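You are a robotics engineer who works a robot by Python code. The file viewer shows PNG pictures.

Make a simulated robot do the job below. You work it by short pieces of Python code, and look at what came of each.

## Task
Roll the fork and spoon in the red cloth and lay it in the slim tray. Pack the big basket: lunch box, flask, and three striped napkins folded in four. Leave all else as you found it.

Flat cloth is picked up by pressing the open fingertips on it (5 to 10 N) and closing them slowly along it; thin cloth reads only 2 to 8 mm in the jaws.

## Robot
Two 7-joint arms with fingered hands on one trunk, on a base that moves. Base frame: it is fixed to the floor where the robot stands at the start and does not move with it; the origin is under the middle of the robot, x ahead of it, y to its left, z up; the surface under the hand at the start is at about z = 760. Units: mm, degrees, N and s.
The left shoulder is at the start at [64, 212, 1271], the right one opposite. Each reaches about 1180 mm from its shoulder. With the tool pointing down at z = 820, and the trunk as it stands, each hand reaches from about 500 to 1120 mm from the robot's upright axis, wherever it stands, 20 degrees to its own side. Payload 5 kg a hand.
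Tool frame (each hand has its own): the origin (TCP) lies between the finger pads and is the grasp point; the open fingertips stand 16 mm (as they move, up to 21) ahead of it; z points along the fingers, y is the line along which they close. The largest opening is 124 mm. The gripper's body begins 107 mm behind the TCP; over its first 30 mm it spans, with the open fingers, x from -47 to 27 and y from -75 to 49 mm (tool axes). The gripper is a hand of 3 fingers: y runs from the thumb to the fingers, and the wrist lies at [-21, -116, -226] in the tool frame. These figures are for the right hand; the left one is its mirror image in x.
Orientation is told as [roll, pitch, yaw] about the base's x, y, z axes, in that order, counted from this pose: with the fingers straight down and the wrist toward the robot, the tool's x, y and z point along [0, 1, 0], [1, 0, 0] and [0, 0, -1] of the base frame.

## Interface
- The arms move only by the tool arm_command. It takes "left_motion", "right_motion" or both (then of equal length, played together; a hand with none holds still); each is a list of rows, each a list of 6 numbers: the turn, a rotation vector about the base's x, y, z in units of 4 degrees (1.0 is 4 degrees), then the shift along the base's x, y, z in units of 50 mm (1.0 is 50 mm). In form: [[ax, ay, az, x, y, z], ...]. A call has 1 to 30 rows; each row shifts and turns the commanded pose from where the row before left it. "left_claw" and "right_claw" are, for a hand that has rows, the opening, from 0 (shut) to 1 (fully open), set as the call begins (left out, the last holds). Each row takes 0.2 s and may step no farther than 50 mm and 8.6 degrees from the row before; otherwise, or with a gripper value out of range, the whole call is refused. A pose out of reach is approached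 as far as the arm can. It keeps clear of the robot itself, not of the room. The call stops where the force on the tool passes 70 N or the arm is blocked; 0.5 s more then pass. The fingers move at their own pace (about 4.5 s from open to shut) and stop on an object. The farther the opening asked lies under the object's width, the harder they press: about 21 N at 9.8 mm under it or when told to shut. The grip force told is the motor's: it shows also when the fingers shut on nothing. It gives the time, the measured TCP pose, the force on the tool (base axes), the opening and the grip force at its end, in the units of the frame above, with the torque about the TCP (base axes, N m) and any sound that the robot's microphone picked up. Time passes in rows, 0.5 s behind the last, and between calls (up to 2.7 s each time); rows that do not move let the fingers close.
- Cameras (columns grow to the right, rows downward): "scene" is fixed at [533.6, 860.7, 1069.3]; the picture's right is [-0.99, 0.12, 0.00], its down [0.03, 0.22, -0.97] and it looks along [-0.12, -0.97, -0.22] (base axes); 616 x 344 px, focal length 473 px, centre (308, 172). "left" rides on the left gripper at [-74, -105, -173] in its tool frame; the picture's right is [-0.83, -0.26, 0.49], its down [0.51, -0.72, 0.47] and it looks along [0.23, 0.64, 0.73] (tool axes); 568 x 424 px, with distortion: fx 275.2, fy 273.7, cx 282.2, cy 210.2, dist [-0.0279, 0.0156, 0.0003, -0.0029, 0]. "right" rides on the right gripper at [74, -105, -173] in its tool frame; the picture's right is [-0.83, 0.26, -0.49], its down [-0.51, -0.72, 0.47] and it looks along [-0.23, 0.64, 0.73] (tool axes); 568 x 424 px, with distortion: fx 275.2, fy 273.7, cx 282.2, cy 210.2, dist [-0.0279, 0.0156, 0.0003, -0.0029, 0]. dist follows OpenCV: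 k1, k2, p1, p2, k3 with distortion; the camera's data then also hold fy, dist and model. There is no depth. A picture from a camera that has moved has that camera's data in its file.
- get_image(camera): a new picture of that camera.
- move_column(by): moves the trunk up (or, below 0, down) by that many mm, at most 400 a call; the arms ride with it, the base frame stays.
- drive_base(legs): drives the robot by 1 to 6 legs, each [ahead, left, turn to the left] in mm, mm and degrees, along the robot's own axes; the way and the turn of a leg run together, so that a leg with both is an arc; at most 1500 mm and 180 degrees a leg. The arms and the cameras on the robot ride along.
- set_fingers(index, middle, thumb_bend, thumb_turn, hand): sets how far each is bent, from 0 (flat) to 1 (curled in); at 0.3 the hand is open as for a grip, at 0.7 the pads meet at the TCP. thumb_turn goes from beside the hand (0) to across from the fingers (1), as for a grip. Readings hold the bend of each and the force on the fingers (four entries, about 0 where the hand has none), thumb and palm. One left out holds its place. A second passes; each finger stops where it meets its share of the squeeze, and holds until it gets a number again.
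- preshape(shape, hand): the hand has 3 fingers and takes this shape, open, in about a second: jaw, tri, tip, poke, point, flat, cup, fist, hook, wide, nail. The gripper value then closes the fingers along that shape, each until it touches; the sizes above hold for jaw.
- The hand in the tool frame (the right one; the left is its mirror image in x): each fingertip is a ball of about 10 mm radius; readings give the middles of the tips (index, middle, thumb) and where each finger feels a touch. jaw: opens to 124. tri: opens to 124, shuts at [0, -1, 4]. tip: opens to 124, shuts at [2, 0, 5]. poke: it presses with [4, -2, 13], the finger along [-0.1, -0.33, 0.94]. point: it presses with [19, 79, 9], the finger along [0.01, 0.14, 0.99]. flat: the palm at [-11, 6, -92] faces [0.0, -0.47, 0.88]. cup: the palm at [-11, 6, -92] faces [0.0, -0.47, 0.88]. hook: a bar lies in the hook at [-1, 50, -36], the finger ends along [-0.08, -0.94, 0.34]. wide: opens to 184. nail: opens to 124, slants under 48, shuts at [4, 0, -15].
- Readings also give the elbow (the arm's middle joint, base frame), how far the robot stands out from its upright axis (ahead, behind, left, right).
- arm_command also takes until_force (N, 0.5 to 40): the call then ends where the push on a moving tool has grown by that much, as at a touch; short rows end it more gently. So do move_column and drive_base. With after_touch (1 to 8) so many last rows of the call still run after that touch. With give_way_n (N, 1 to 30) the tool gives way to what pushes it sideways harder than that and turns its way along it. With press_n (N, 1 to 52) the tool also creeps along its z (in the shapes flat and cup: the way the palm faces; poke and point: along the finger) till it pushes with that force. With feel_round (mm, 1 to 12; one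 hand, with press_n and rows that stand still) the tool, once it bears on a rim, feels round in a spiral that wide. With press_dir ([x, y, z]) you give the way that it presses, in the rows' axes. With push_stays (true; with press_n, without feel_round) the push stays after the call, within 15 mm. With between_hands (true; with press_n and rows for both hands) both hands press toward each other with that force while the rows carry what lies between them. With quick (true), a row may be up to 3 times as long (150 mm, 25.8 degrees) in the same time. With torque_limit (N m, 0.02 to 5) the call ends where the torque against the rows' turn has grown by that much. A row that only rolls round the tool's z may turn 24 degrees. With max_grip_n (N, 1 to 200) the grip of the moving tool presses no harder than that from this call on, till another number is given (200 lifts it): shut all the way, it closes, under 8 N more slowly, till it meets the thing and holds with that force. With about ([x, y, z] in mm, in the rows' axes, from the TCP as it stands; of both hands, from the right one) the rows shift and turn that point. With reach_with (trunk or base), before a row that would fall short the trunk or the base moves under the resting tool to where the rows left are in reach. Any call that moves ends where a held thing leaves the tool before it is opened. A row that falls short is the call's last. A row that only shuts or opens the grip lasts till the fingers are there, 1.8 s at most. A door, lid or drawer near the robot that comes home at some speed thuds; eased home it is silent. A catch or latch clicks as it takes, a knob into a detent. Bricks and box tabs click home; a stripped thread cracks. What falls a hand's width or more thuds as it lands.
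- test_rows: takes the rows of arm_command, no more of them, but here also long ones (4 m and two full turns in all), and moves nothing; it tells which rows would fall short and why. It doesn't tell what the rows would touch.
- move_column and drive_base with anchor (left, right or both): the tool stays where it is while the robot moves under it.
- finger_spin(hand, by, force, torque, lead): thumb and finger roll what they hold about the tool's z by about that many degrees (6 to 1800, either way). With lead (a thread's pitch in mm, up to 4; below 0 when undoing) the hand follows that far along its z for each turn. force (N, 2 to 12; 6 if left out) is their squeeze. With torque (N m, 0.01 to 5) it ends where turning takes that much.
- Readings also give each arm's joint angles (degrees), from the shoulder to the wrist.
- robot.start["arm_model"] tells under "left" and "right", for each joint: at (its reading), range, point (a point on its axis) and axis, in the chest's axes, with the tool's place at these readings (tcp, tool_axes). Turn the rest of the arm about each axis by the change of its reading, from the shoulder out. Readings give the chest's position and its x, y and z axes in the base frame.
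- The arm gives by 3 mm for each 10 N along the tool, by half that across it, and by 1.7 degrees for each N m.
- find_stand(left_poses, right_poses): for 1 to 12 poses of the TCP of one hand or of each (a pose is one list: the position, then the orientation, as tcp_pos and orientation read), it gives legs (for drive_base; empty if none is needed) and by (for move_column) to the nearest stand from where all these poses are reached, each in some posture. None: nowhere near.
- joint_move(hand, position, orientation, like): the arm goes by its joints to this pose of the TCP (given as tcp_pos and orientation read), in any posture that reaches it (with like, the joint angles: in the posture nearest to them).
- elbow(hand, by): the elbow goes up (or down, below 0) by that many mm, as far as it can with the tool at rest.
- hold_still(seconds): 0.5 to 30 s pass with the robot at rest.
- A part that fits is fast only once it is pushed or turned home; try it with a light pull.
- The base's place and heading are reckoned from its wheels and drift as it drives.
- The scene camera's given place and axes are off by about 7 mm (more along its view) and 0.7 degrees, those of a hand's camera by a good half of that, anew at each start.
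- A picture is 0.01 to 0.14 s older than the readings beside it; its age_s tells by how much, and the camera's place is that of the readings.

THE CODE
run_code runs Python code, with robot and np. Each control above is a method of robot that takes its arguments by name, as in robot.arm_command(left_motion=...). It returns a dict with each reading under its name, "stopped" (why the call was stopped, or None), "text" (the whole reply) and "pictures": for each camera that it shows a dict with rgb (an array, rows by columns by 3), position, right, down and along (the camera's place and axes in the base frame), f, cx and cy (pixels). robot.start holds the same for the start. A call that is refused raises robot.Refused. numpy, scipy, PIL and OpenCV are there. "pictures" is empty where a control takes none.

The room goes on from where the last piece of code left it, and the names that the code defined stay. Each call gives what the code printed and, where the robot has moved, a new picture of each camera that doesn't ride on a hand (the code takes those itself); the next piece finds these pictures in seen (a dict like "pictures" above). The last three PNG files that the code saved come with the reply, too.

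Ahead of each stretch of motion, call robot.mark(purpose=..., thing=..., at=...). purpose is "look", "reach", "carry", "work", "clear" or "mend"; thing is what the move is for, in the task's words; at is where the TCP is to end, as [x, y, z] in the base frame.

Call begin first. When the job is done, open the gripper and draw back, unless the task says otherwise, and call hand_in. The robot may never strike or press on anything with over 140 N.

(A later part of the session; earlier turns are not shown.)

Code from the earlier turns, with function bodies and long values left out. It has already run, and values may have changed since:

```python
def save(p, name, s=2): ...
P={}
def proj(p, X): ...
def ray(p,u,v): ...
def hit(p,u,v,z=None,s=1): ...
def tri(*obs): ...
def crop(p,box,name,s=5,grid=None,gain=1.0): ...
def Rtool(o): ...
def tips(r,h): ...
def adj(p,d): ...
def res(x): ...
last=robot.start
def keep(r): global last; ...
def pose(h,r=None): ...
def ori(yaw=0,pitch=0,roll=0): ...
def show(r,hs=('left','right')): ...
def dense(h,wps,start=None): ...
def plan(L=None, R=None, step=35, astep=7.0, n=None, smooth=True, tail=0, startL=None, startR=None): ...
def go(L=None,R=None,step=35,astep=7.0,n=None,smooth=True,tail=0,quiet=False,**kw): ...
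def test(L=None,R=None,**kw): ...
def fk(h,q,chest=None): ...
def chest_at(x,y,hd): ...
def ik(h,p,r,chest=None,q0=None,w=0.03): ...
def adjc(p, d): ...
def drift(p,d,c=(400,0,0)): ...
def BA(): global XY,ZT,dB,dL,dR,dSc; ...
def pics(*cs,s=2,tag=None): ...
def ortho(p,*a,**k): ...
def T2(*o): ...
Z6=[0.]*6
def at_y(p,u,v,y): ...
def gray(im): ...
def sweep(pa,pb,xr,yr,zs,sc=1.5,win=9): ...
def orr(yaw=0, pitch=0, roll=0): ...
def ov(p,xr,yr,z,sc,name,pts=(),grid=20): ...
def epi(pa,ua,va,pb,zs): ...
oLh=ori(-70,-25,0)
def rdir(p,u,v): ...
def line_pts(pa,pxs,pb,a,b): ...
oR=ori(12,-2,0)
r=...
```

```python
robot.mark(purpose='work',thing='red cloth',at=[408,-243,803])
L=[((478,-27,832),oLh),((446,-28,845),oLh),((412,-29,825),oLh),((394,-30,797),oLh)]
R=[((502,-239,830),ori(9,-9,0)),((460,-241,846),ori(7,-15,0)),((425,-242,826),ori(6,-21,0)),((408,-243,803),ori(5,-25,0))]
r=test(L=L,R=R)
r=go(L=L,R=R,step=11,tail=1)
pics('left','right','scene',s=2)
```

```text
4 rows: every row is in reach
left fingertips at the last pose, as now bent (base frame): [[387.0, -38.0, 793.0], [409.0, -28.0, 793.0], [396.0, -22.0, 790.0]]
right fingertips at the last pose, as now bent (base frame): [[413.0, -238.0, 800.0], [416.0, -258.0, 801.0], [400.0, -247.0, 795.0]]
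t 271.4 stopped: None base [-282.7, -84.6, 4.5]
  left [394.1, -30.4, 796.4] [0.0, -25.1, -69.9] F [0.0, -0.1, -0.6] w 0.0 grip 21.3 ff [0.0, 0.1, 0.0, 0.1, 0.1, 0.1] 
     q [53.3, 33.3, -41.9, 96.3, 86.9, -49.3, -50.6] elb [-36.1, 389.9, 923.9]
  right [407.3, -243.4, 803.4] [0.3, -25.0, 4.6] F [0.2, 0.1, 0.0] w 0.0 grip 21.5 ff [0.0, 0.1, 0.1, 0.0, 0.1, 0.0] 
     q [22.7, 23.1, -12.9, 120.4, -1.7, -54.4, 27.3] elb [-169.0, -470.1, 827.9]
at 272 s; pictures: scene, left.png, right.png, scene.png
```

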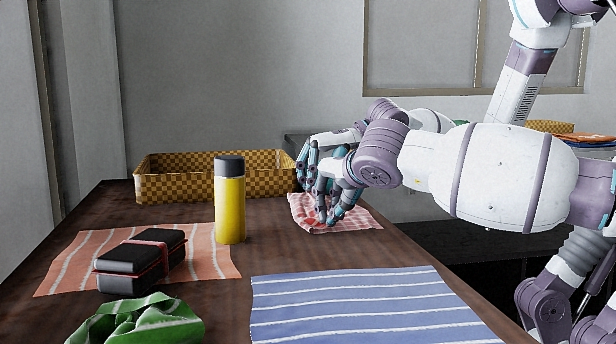

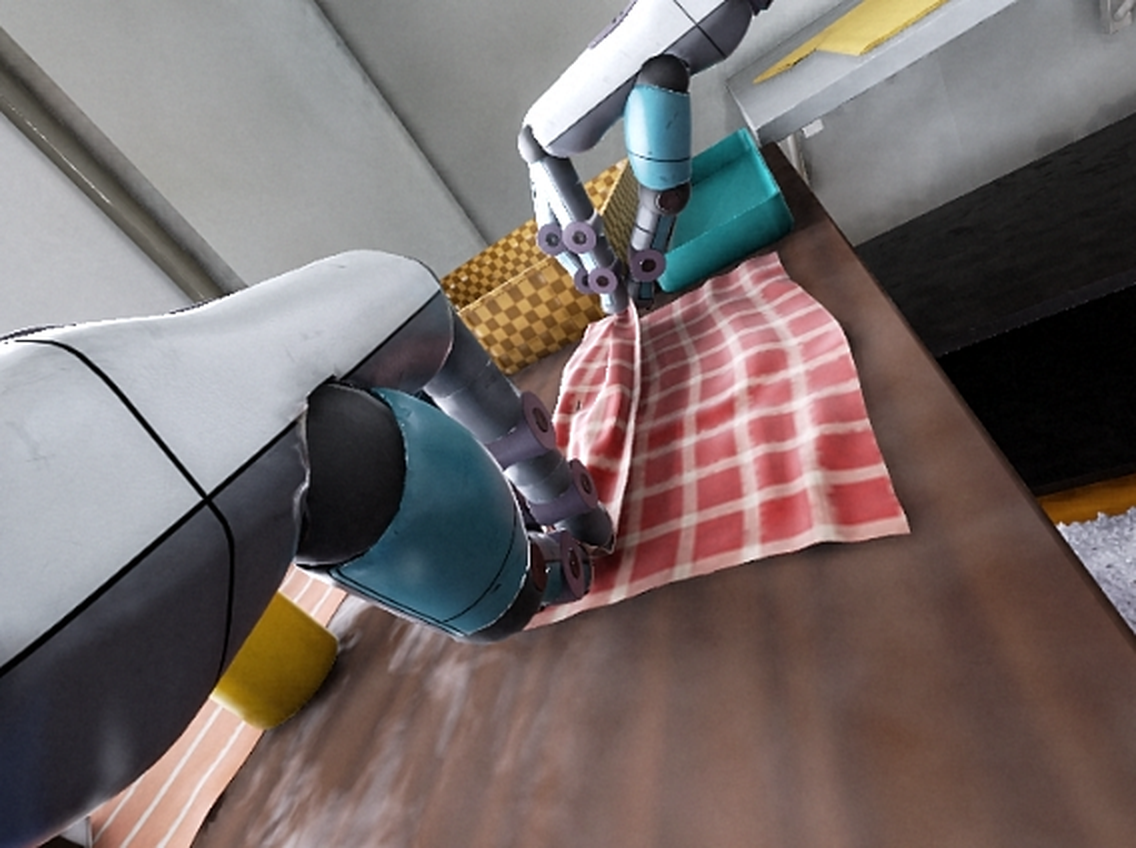

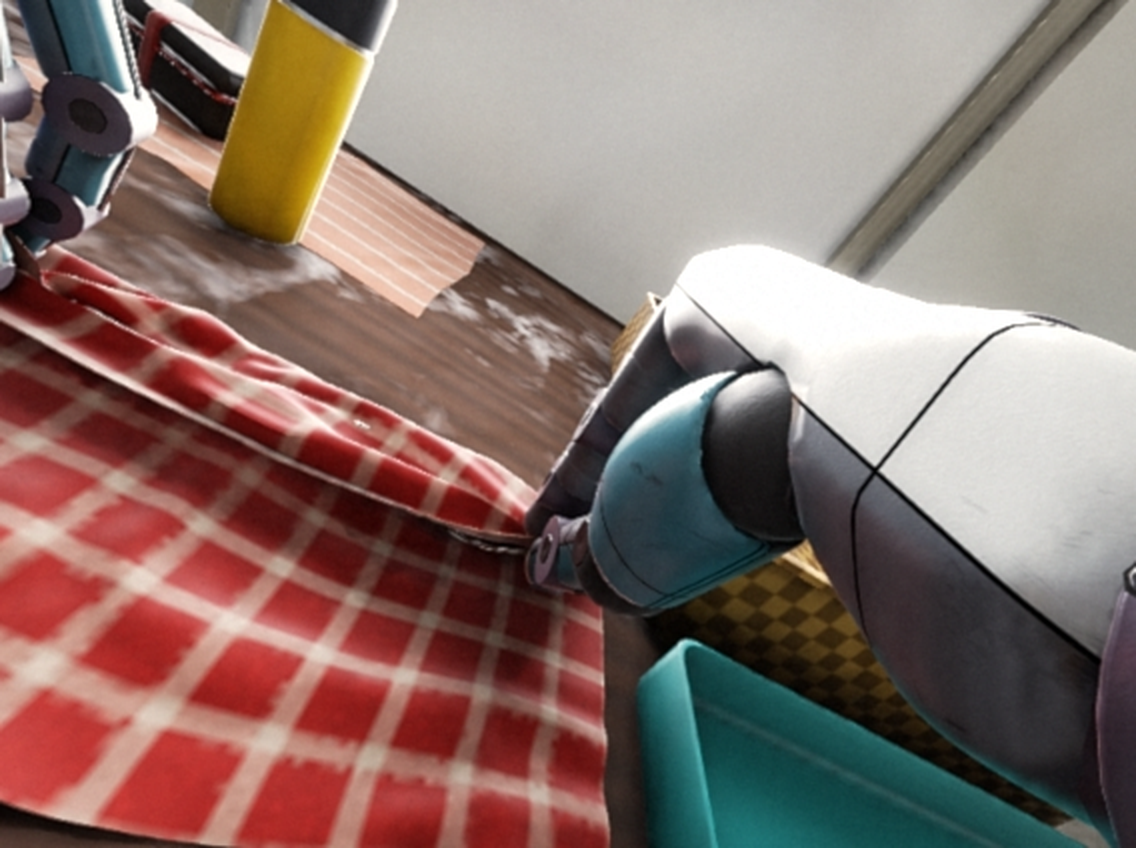

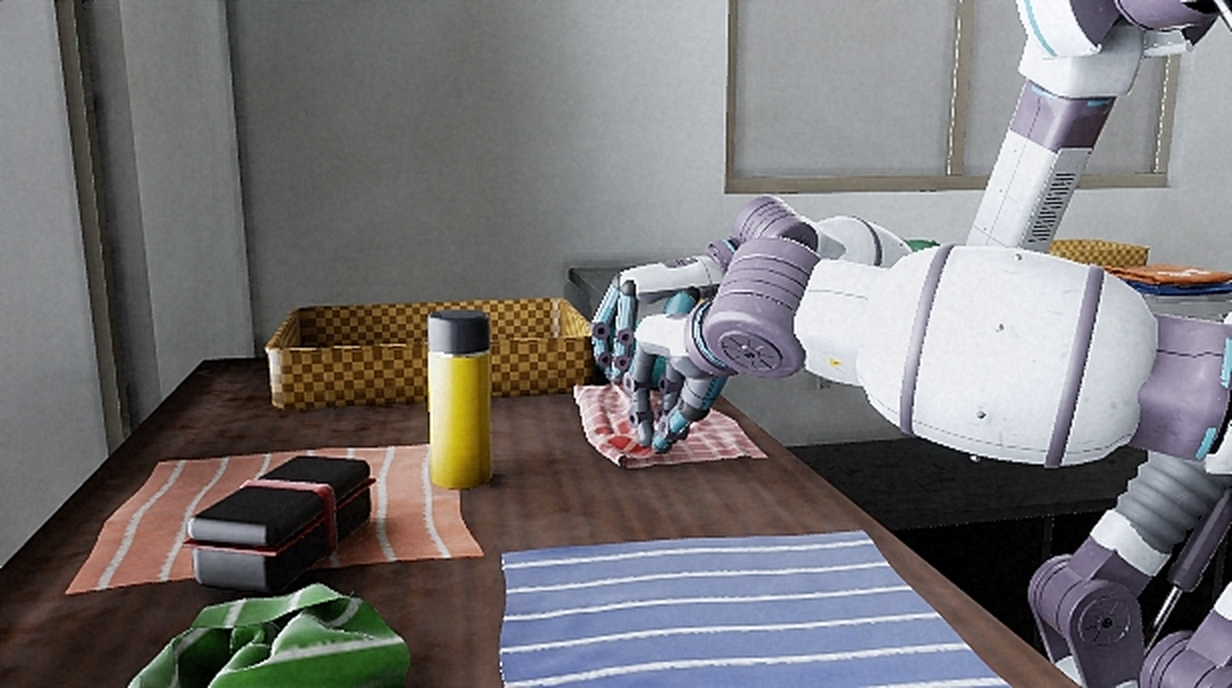

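```python
crop(P['scene'],(282,185,345,240),'c2.png',14,grid=10,gain=1.1)
crop(P['right'],(120,170,320,310),'c1.png',6,gain=1.5)
ov(P['left'],(260,500),(-310,40),768,3,'oL.png')
for u,v in ((576,386),(583,425),(605,455),(620,466)): print(hit(P['scene'],u,v,772,2).round(0))
```

```text
[ 457. -300.  772.]
[ 464. -130.  772.]
[451. -26. 772.]
[440.   8. 772.]
at 272 s; pictures: c2.png, c1.png, oL.png
```

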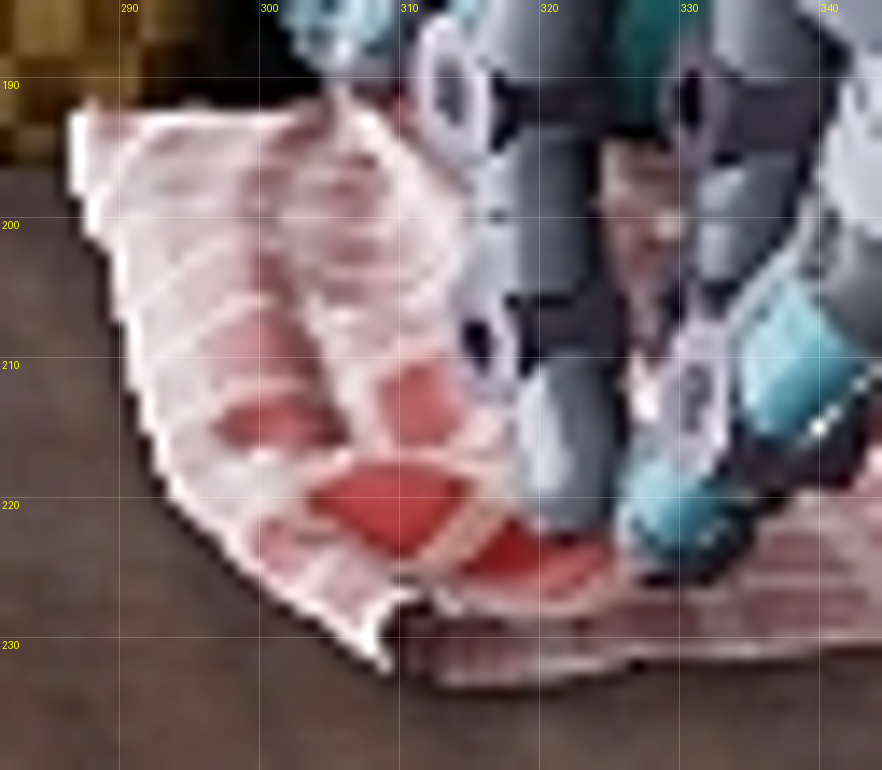

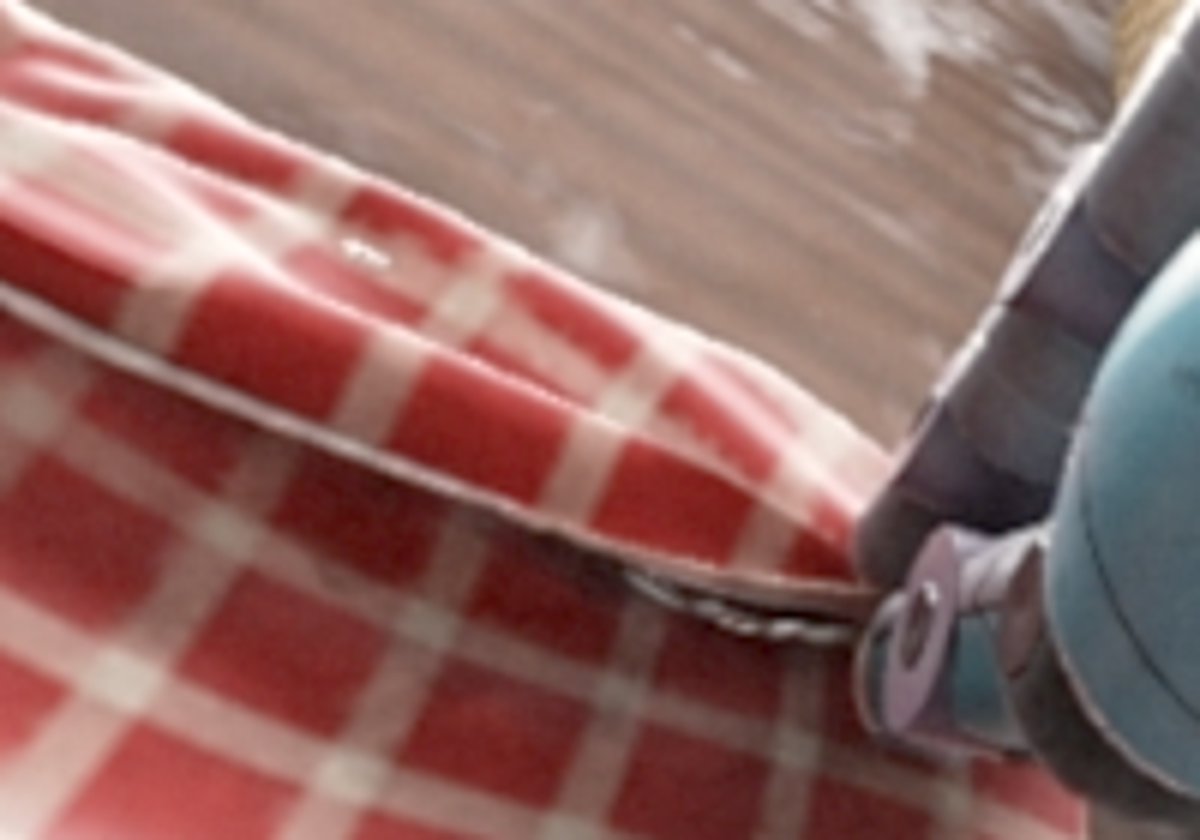

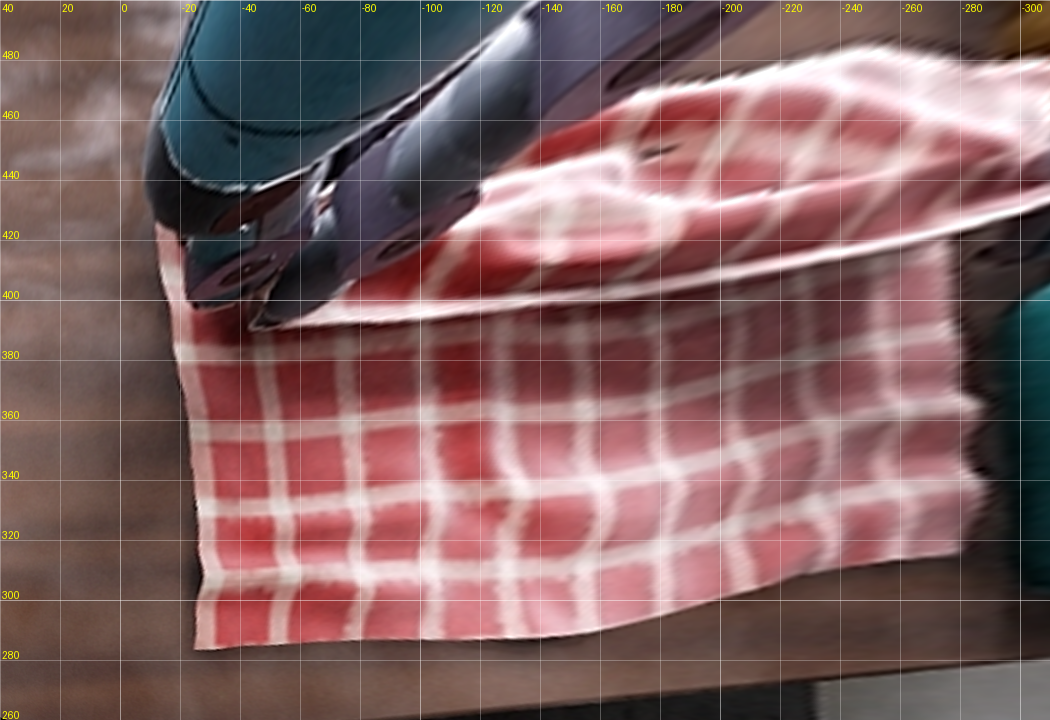

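```python
robot.mark(purpose='work',thing='red cloth',at=[406,-243,797])
r=go(L=[((408,-31,787),ori(-58,-12,0))],R=[((406,-243,797),ori(5,-22,0))],step=8,astep=6,quiet=True)
robot.mark(purpose='reach',thing='red cloth',at=[325,-247,805])
r=keep(robot.arm_command(left_motion=[Z6,Z6,[0,0,0,0,0,0.06]],right_motion=[Z6,Z6,[0,0,0,0,0,0.06]],left_claw=0.3,right_claw=0.3))
oL=ori(-10,-1.5,0); oR=ori(11,-1.5,0)
r=go(L=[((402,-30,818),ori(-52,-10,0)),((345,-42,830),ori(-28,-5,0)),((299,-56,808),oL)],R=[((400,-243,825),ori(6,-18,0)),((360,-245,828),ori(9,-8,0)),((325,-247,805),oR)],step=[16,22,18],astep=7,tail=1)
pics('left','right','scene',s=2)
T=np.r_[tips(last,'left'),tips(last,'right')]
ov(P['right'],(250,500),(-310,40),766,3,'oR.png',T)
ov(P['left'],(250,500),(-310,40),766,3,'oL.png',T)
```

```text
t 277.4 stopped: None base [-282.6, -84.6, 4.5]
  left [299.9, -55.0, 807.7] [-0.1, -1.4, -10.0] F [0.3, 0.0, 0.2] w 36.1 grip 0.0 ff [0.0, 0.0, 0.1, 0.0, 0.0, 0.0] 
     q [45.9, 23.7, -46.8, 122.2, 9.4, -87.1, 40.0] elb [-66.0, 313.1, 863.9]
  right [325.0, -246.6, 804.5] [0.0, -1.5, 11.5] F [0.3, 0.3, 0.0] w 36.7 grip 0.0 ff [0.0, 0.0, 0.0, 0.1, 0.0, 0.0] 
     q [27.3, 29.9, -14.6, 126.0, 18.3, -81.2, 22.3] elb [-131.0, -517.1, 854.9]
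at 277 s; pictures: scene, scene.png, oR.png, oL.png
```

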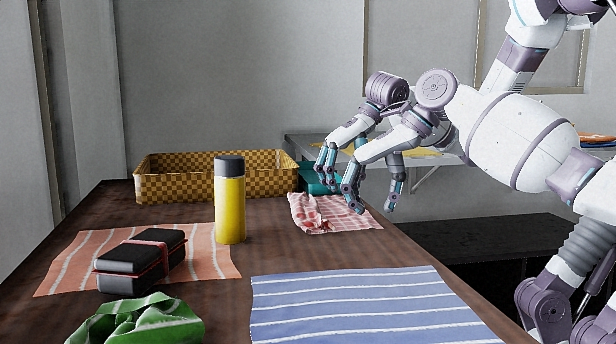

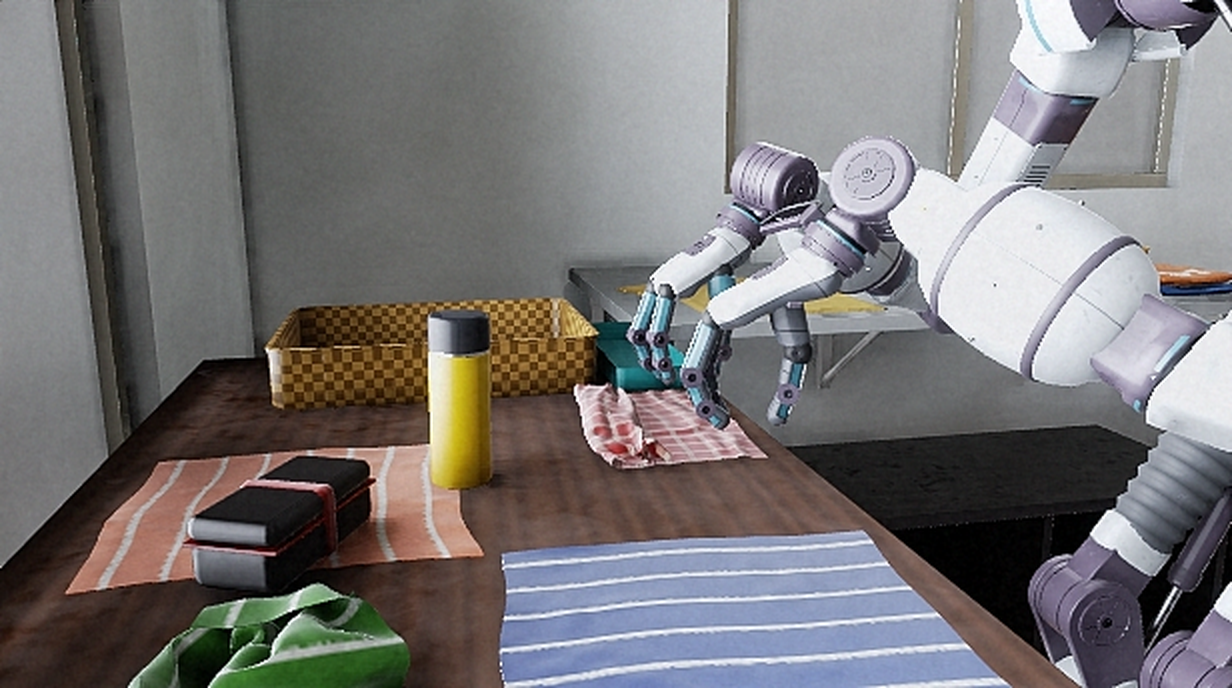

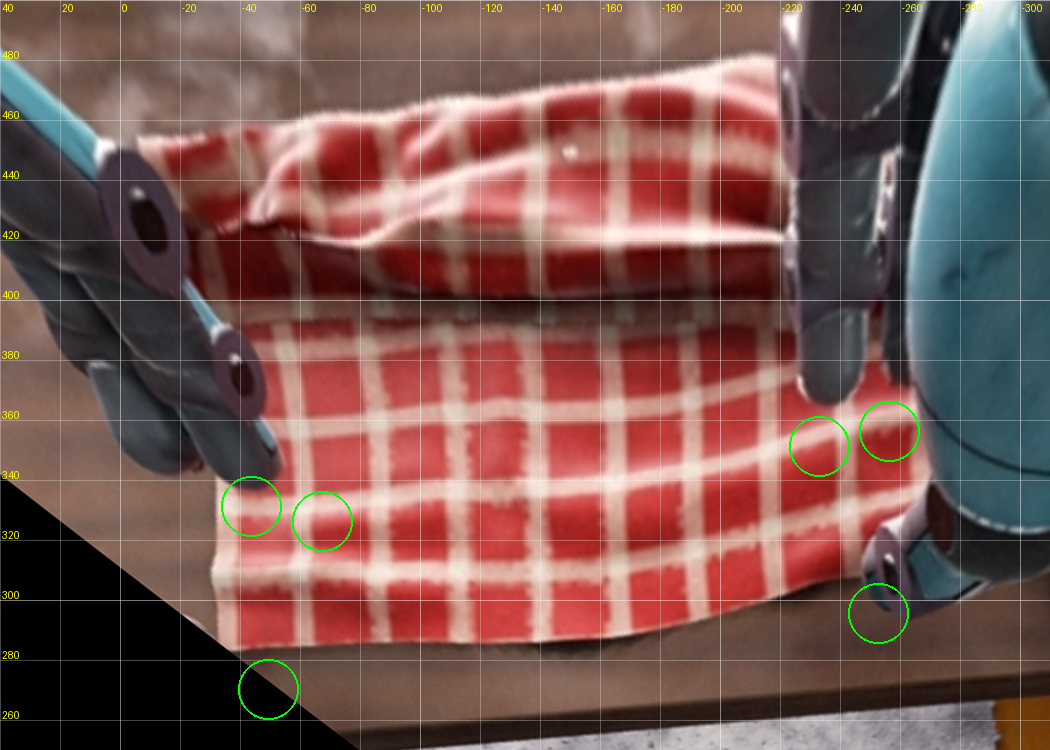

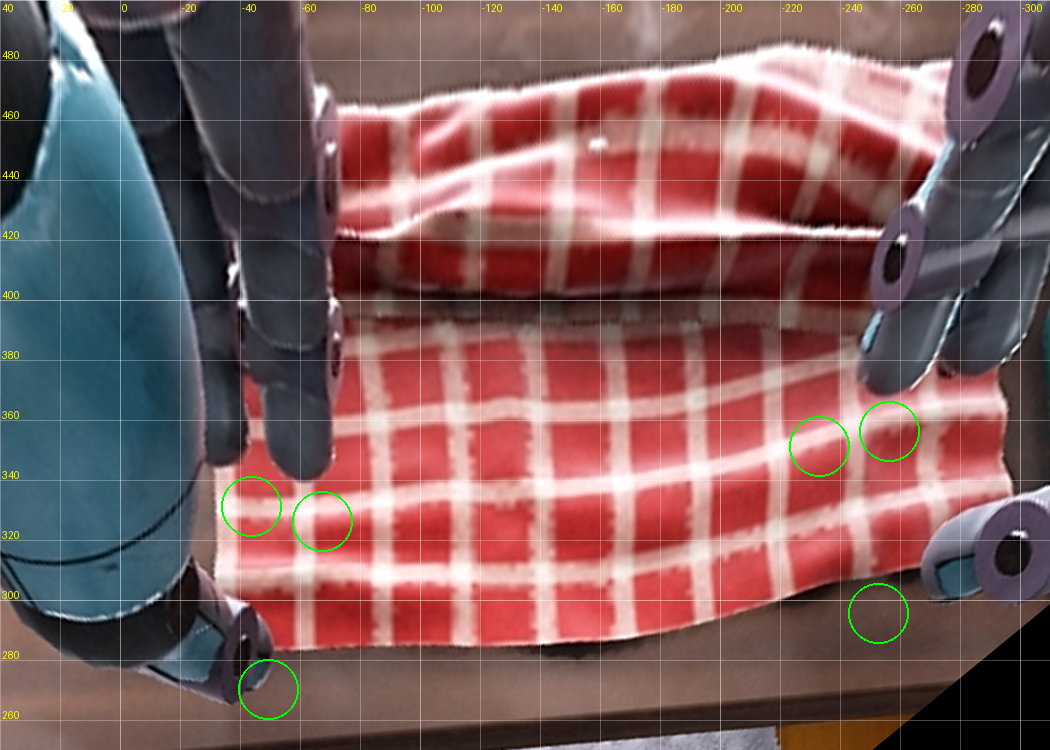

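```python
robot.mark(purpose='reach',thing='red cloth',at=[324,-249,777])
r=go(L=[((299,-59,782),oL)],R=[((324,-249,778.5),oR)],step=12,quiet=True)
r=keep(robot.arm_command(left_motion=[Z6]*2,right_motion=[Z6]*2,press_n=8)); show(r)
r=keep(robot.arm_command(left_motion=[Z6]*8,right_motion=[Z6]*8,left_claw=0,right_claw=0,press_n=8)); show(r)
robot.mark(purpose='work',thing='red cloth',at=[330,-248,815])
r=go(L=[(304,-59,820)],R=[(329,-248,816)],step=13,tail=2)
pics('left','right','scene',s=2)
```

```text
t 279.1 stopped: None base [-282.7, -84.6, 4.5]
  left [297.2, -60.0, 781.0] [-0.2, -1.3, -10.0] F [0.3, 0.4, 7.6] w 36.9 grip 0.1 ff [0.0, 0.0, 0.0, 0.0, 7.5, 0.1] 
     q [44.7, 23.8, -48.1, 120.1, 8.0, -84.1, 40.7] elb [-75.0, 312.2, 860.0]
  right [323.6, -249.9, 777.5] [0.0, -1.5, 11.0] F [-0.2, -0.4, 10.0] w 36.9 grip 0.1 ff [0.1, 0.1, 0.0, 0.0, 10.7, 0.0] 
     q [25.5, 29.6, -14.9, 123.9, 17.0, -77.8, 22.2] elb [-145.1, -516.1, 852.0]
t 283.0 stopped: None base [-282.7, -84.6, 4.5]
  left [297.1, -59.7, 780.7] [-0.2, -1.3, -10.0] F [-2.2, 0.9, 7.3] w 0.0 grip 20.9 ff [0.1, 0.0, 0.0, 0.1, 0.0, 0.0] 
     q [44.6, 23.9, -48.1, 120.2, 7.9, -84.0, 40.7] elb [-75.9, 313.1, 859.1]
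  right [323.7, -249.0, 776.8] [-0.1, -1.7, 11.0] F [-0.9, 2.1, 9.2] w 0.0 grip 20.9 ff [0.0, 0.0, 0.1, 0.1, 0.0, 0.0] 
     q [25.4, 29.5, -15.0, 123.9, 16.6, -77.6, 22.2] elb [-144.9, -514.9, 850.9]
t 284.7 stopped: None base [-282.7, -84.6, 4.5]
  left [304.5, -58.7, 815.9] [-0.1, -1.4, -10.0] F [-0.1, -0.1, 0.2] w 0.0 grip 3.2 ff [0.0, 0.1, 0.0, 0.1, 0.0, 0.1] 
     q [46.8, 23.1, -46.6, 122.1, 9.8, -88.1, 39.8] elb [-58.1, 308.0, 865.1]
  right [329.4, -248.8, 811.4] [0.0, -1.5, 11.0] F [0.3, -0.3, -0.7] w 0.0 grip 2.8 ff [0.1, 0.1, 0.0, 0.0, 0.0, 0.0] 
     q [28.2, 29.8, -14.3, 126.0, 18.6, -82.2, 22.5] elb [-124.9, -515.9, 854.9]
at 285 s; pictures: scene, left.png, right.png, scene.png
```

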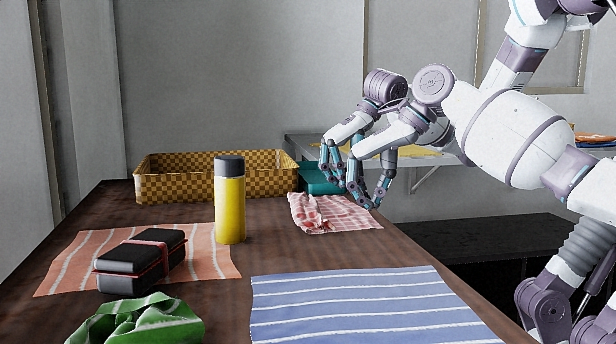

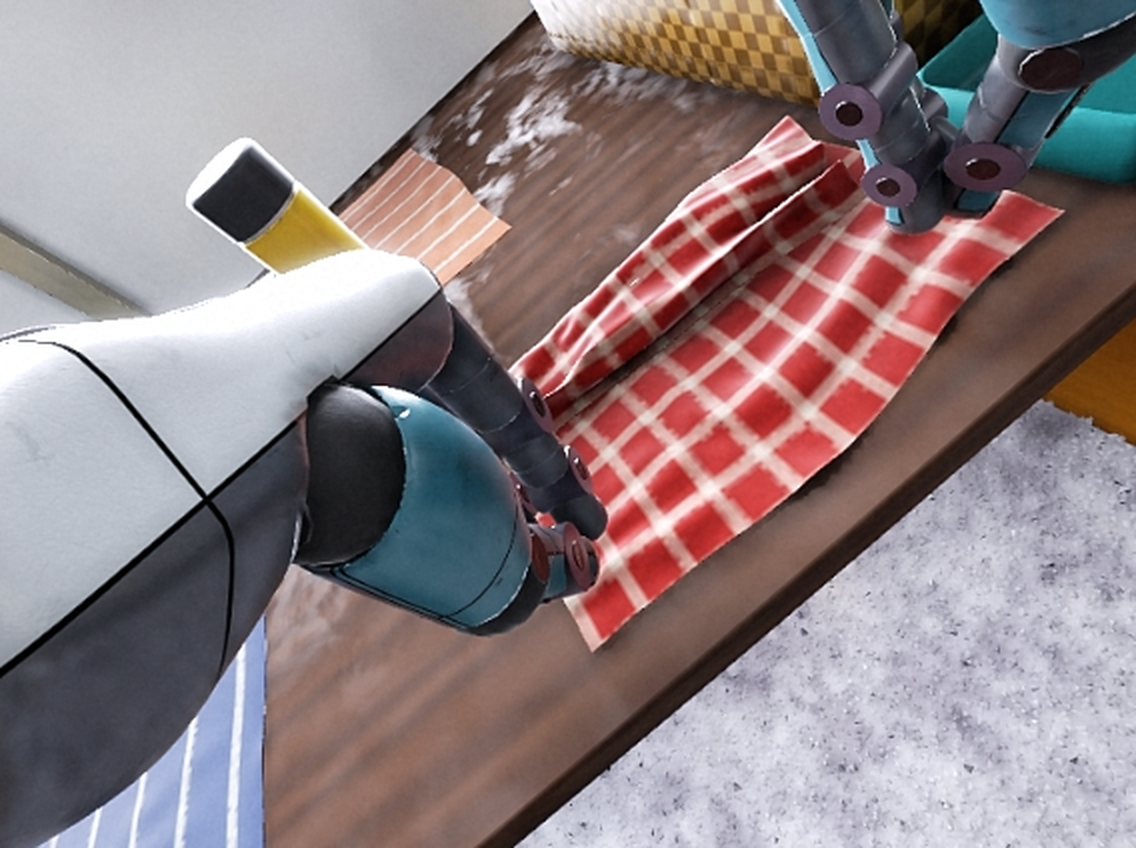

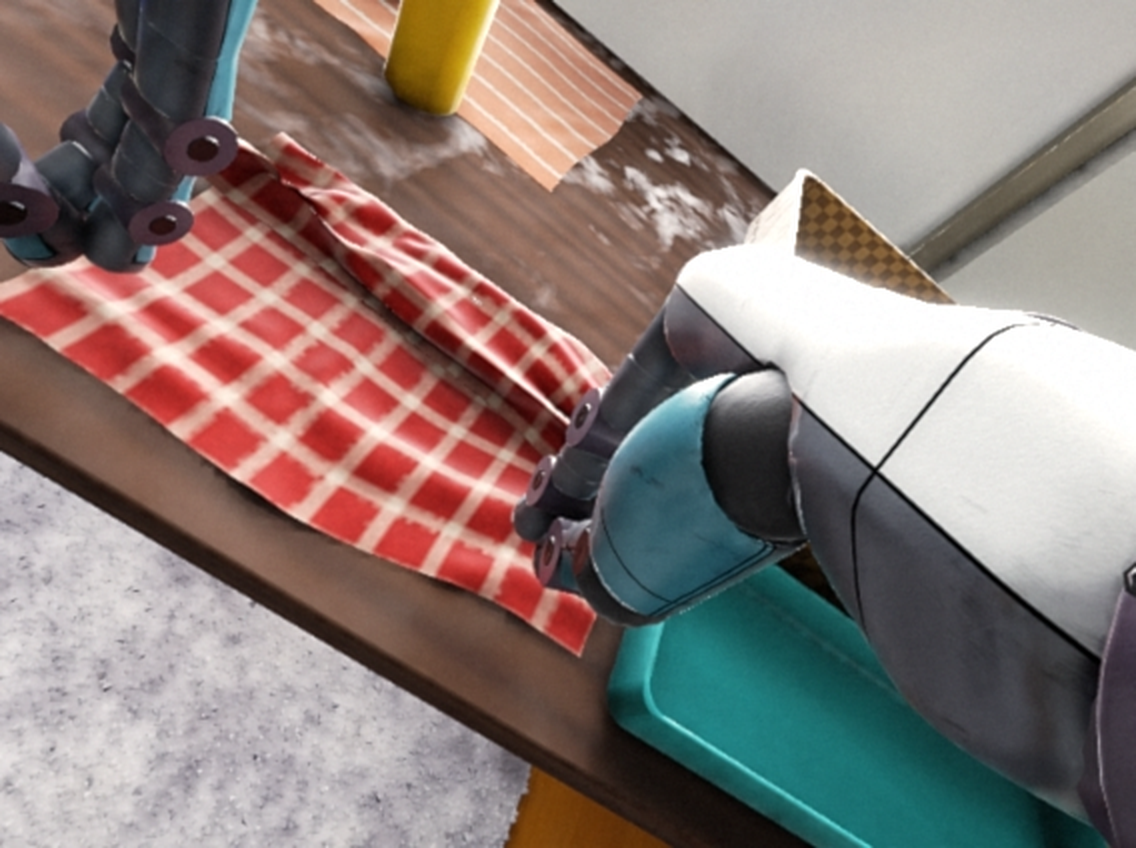

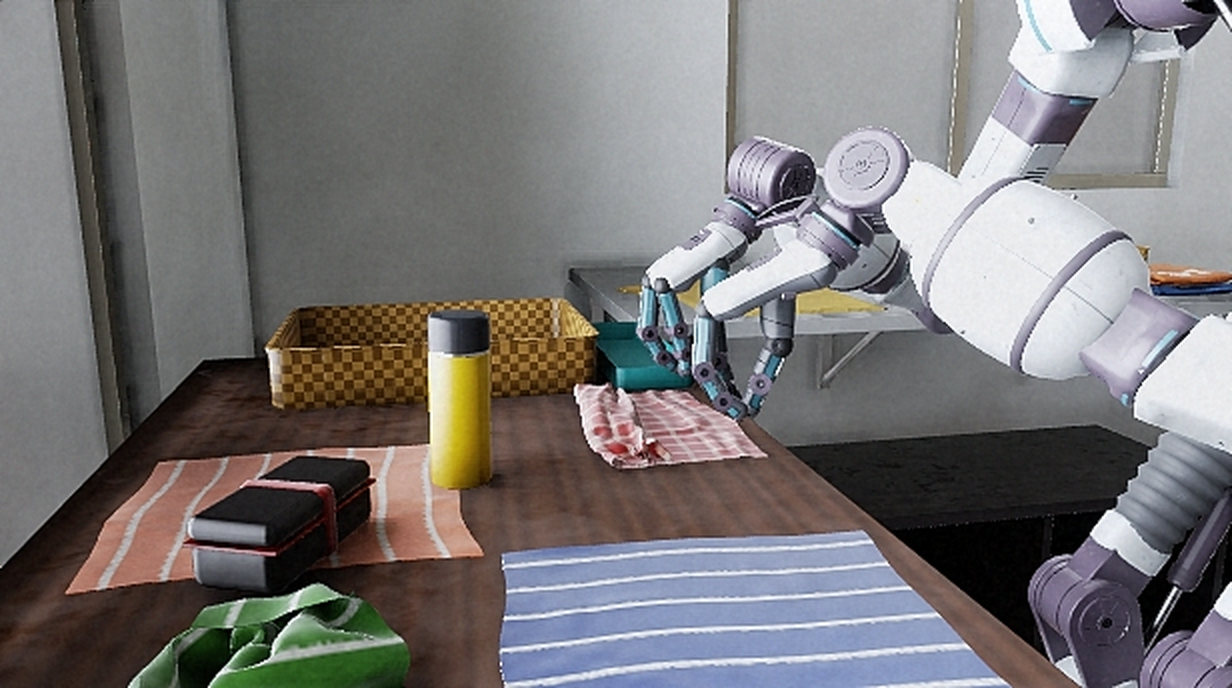

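```python
oL=ori(-10,0.5,0); oR=ori(11,0.5,0)
robot.mark(purpose='mend',thing='red cloth',at=[327,-249,777])
r=go(L=[((302,-59,800),oL),((301,-59,781.5),oL)],R=[((327,-249,796),oR),((327,-249,777.5),oR)],step=[5,10],left_claw=0.33,right_claw=0.33,quiet=True)
r=keep(robot.arm_command(left_motion=[Z6]*3,right_motion=[Z6]*3,press_n=8)); show(r)
print(tips(r,'left').round(1),tips(r,'right').round(1)); print(r['left_ft_torque'],r['right_ft_torque'])
```

```text
t 287.9 stopped: None base [-282.6, -84.6, 4.5]
  left [301.3, -59.9, 780.9] [0.1, -0.1, -10.0] F [0.8, -0.9, 7.5] w 41.3 grip 0.0 ff [5.4, 0.0, 0.1, 0.0, 0.1, 0.0] 
     q [45.0, 23.0, -47.4, 119.3, 8.8, -85.3, 39.6] elb [-71.0, 306.0, 859.1]
  right [327.0, -248.5, 776.9] [0.3, -0.1, 11.0] F [0.4, 0.5, 7.9] w 40.6 grip 0.1 ff [0.7, 0.0, 0.0, 0.1, 4.1, 0.0] 
     q [26.8, 29.3, -15.1, 123.0, 17.9, -79.4, 21.9] elb [-135.1, -512.9, 852.0]
[[329.  -72.4 775.7]
 [332.5 -50.6 775.8]
 [270.5 -52.5 777.5]] [[ 355.1 -234.7  772.1]
 [ 359.3 -258.3  771.7]
 [ 296.4 -254.   773. ]]
[-0.16, -0.27, -0.02] [0.06, -0.01, 0.02]
at 288 s; pictures: scene
```

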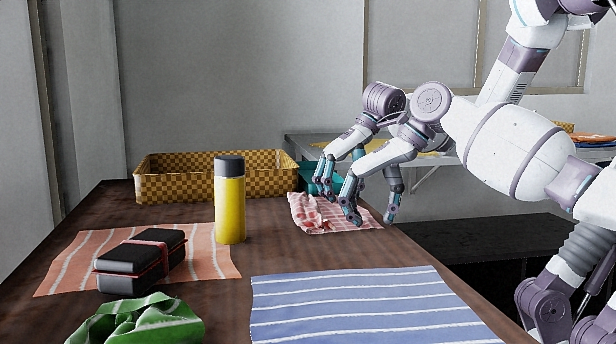

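```python
r=keep(robot.arm_command(left_motion=[[-0.022,-0.123,0,0,0,0]]+[Z6]*7,right_motion=[Z6]*8,left_claw=0,right_claw=0,press_n=8)); show(r)
pics('left','right',s=2)
```

```text
t 290.0 stopped: None base [-282.7, -84.6, 4.5]
  left [300.5, -59.5, 781.5] [0.1, -0.4, -9.9] F [1.5, -0.6, 8.6] w 0.0 grip 14.5 ff [0.0, 0.1, 0.0, 0.0, 3.8, 0.0] 
     q [44.9, 23.0, -47.4, 119.4, 8.4, -85.1, 39.8] elb [-71.9, 306.9, 857.9]
  right [325.5, -248.2, 778.1] [0.2, 0.5, 11.0] F [-3.2, 1.3, 9.7] w 0.0 grip 14.0 ff [0.0, 0.1, 0.1, 0.0, 13.2, 0.1] 
     q [27.1, 29.3, -15.3, 123.0, 18.1, -80.2, 22.0] elb [-133.0, -512.9, 852.2]
at 291 s; pictures: scene, left.png, right.png
```

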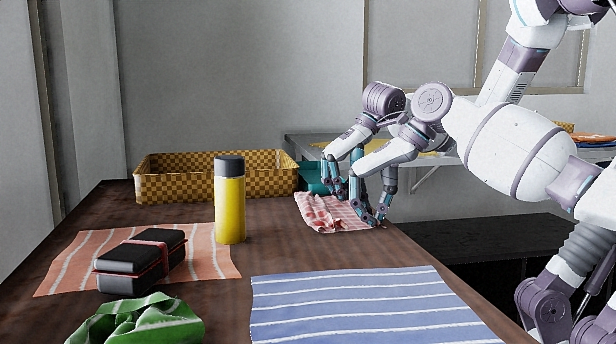

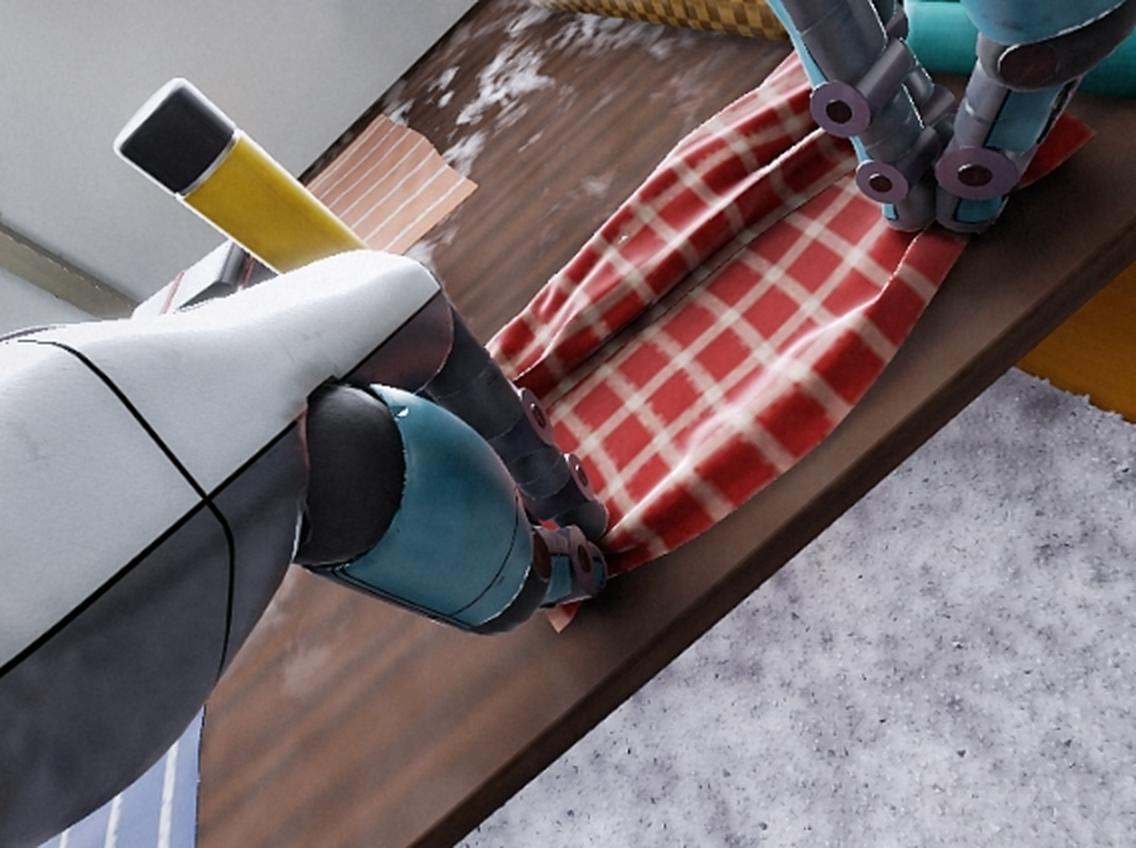

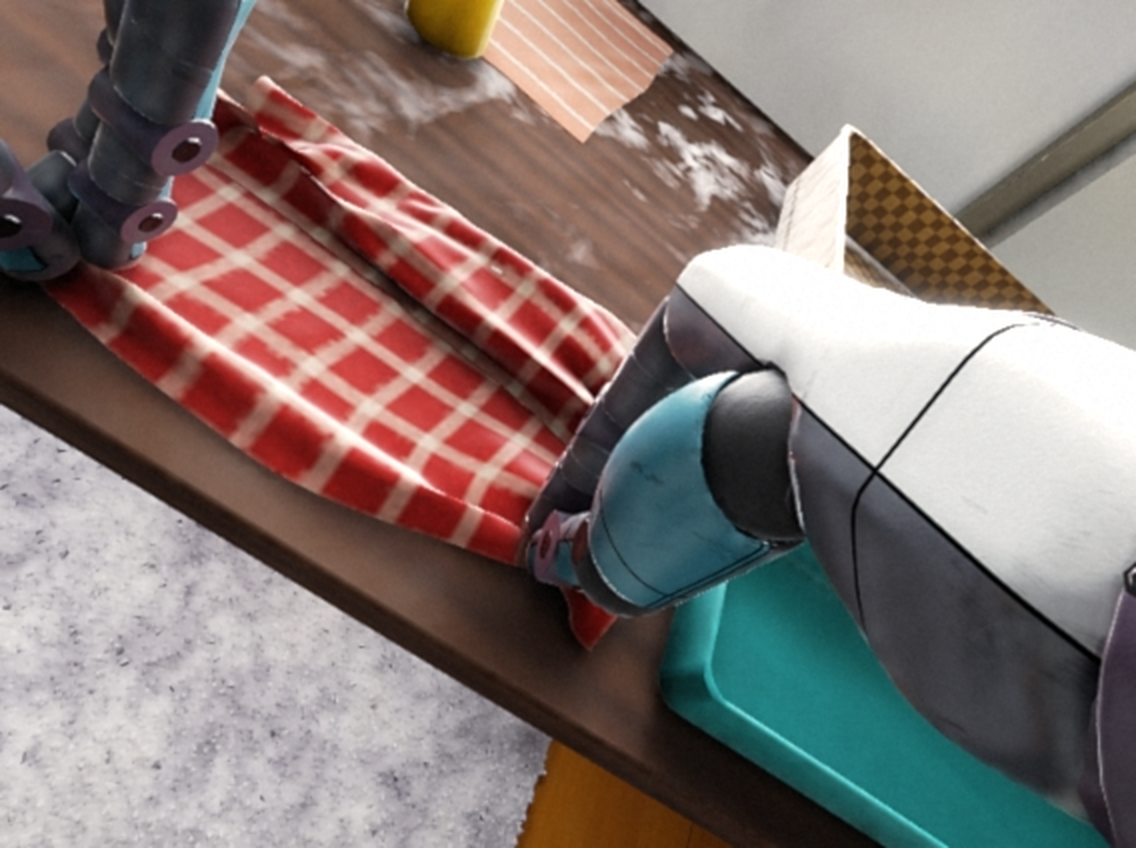

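```python
ov(P['right'],(250,500),(-310,40),766,3,'oR.png')
ov(P['left'],(250,500),(-310,40),766,3,'oL.png')
pics('scene',s=0); crop(P['scene'],(282,185,385,240),'c2.png',10,grid=10,gain=1.1)
for u,v in ((590,392),(596,420),(612,452),(630,466)): print(hit(P['scene'],u,v,772,2).round(0))
```

```text
[ 443. -268.  772.]
[ 448. -147.  772.]
[443. -34. 772.]
[431.   9. 772.]
at 293 s; pictures: oR.png, oL.png, c2.png
```

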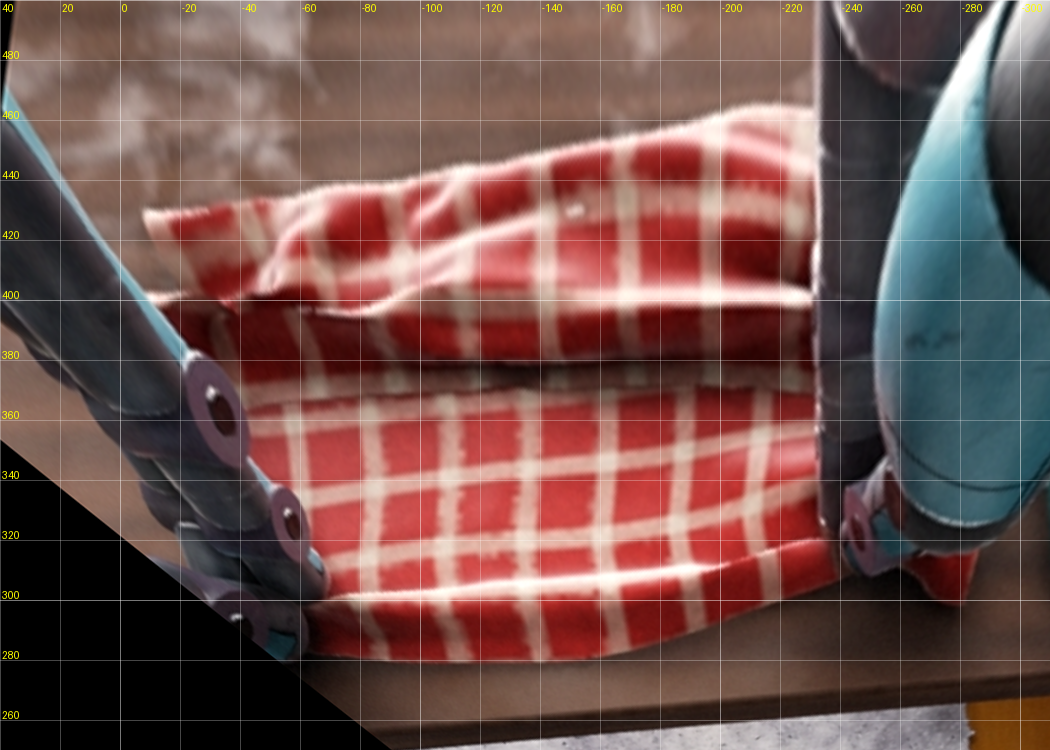

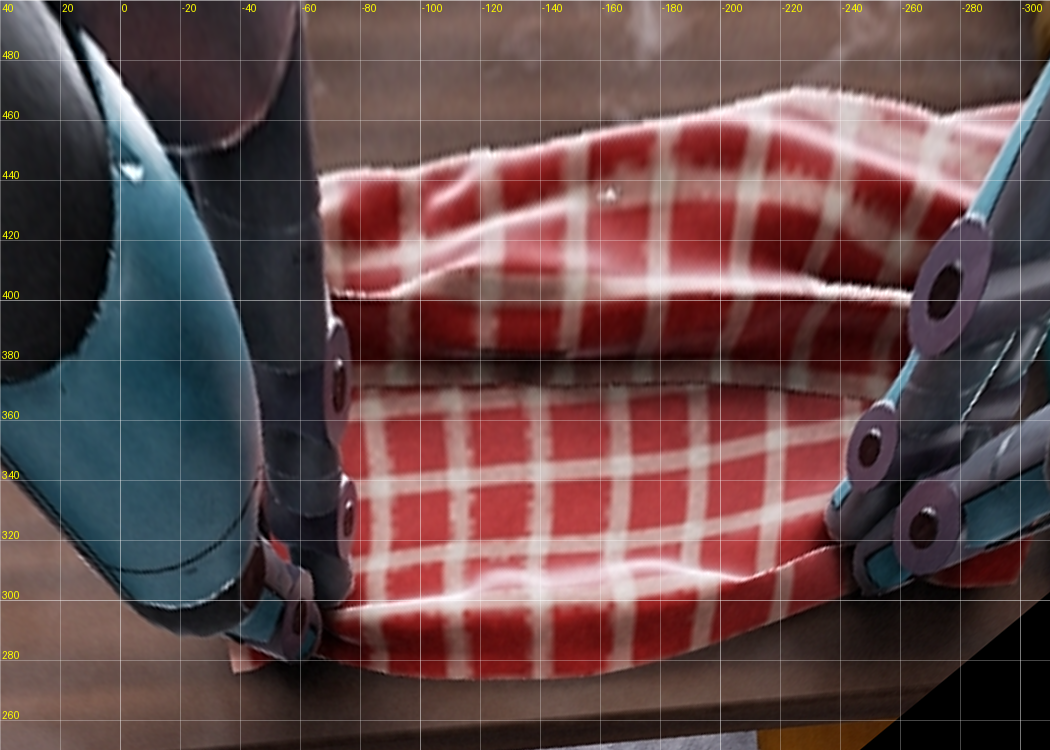

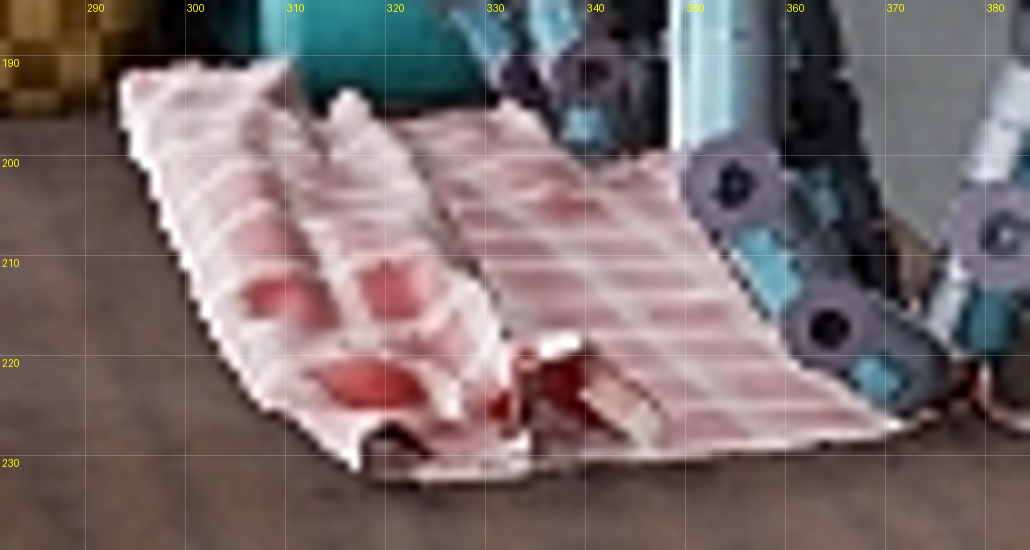

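```python
robot.mark(purpose='work',thing='red cloth',at=[458,-247,800])
L=[((318,-59,825),oL),((355,-59,864),ori(-8,0,0)),((400,-59,874),ori(-6,0,0)),((450,-59,845),ori(-4,0,0)),((480,-59,798),ori(-3,0,0))]
R=[((337,-248,812),oR),((365,-248,843),ori(9,0,0)),((400,-248,852),ori(7,0,0)),((435,-248,832),ori(5,0,0)),((458,-247,801),ori(4,0,0))]
r=go(L=L[:3],R=R[:3],step=14,tail=0)
ok=r['left_finger_force']>15 and r['right_finger_force']>15
if ok: r=go(L=L[3:],R=R[3:],step=12,tail=1)
pics('left','right','scene',s=2)
```

```text
t 295.9 stopped: None base [-282.6, -84.6, 4.5]
  left [401.1, -58.1, 869.4] [0.0, 0.6, -6.0] F [-0.5, -0.2, 0.1] w 0.0 grip 21.3 ff [0.0, 0.0, 0.0, 0.0, 0.0, 0.1] 
     q [57.0, 16.7, -42.5, 111.2, 14.5, -92.8, 37.4] elb [24.1, 265.9, 894.9]
  right [402.1, -248.3, 847.5] [0.1, 0.0, 7.0] F [0.3, 0.5, -0.5] w 0.0 grip 2.7 ff [0.0, 0.0, 0.0, 0.0, 0.0, 0.0] 
     q [39.4, 26.8, -15.4, 118.3, 19.1, -88.3, 23.0] elb [-44.0, -487.0, 864.2]
at 297 s; pictures: scene, left.png, right.png, scene.png
```

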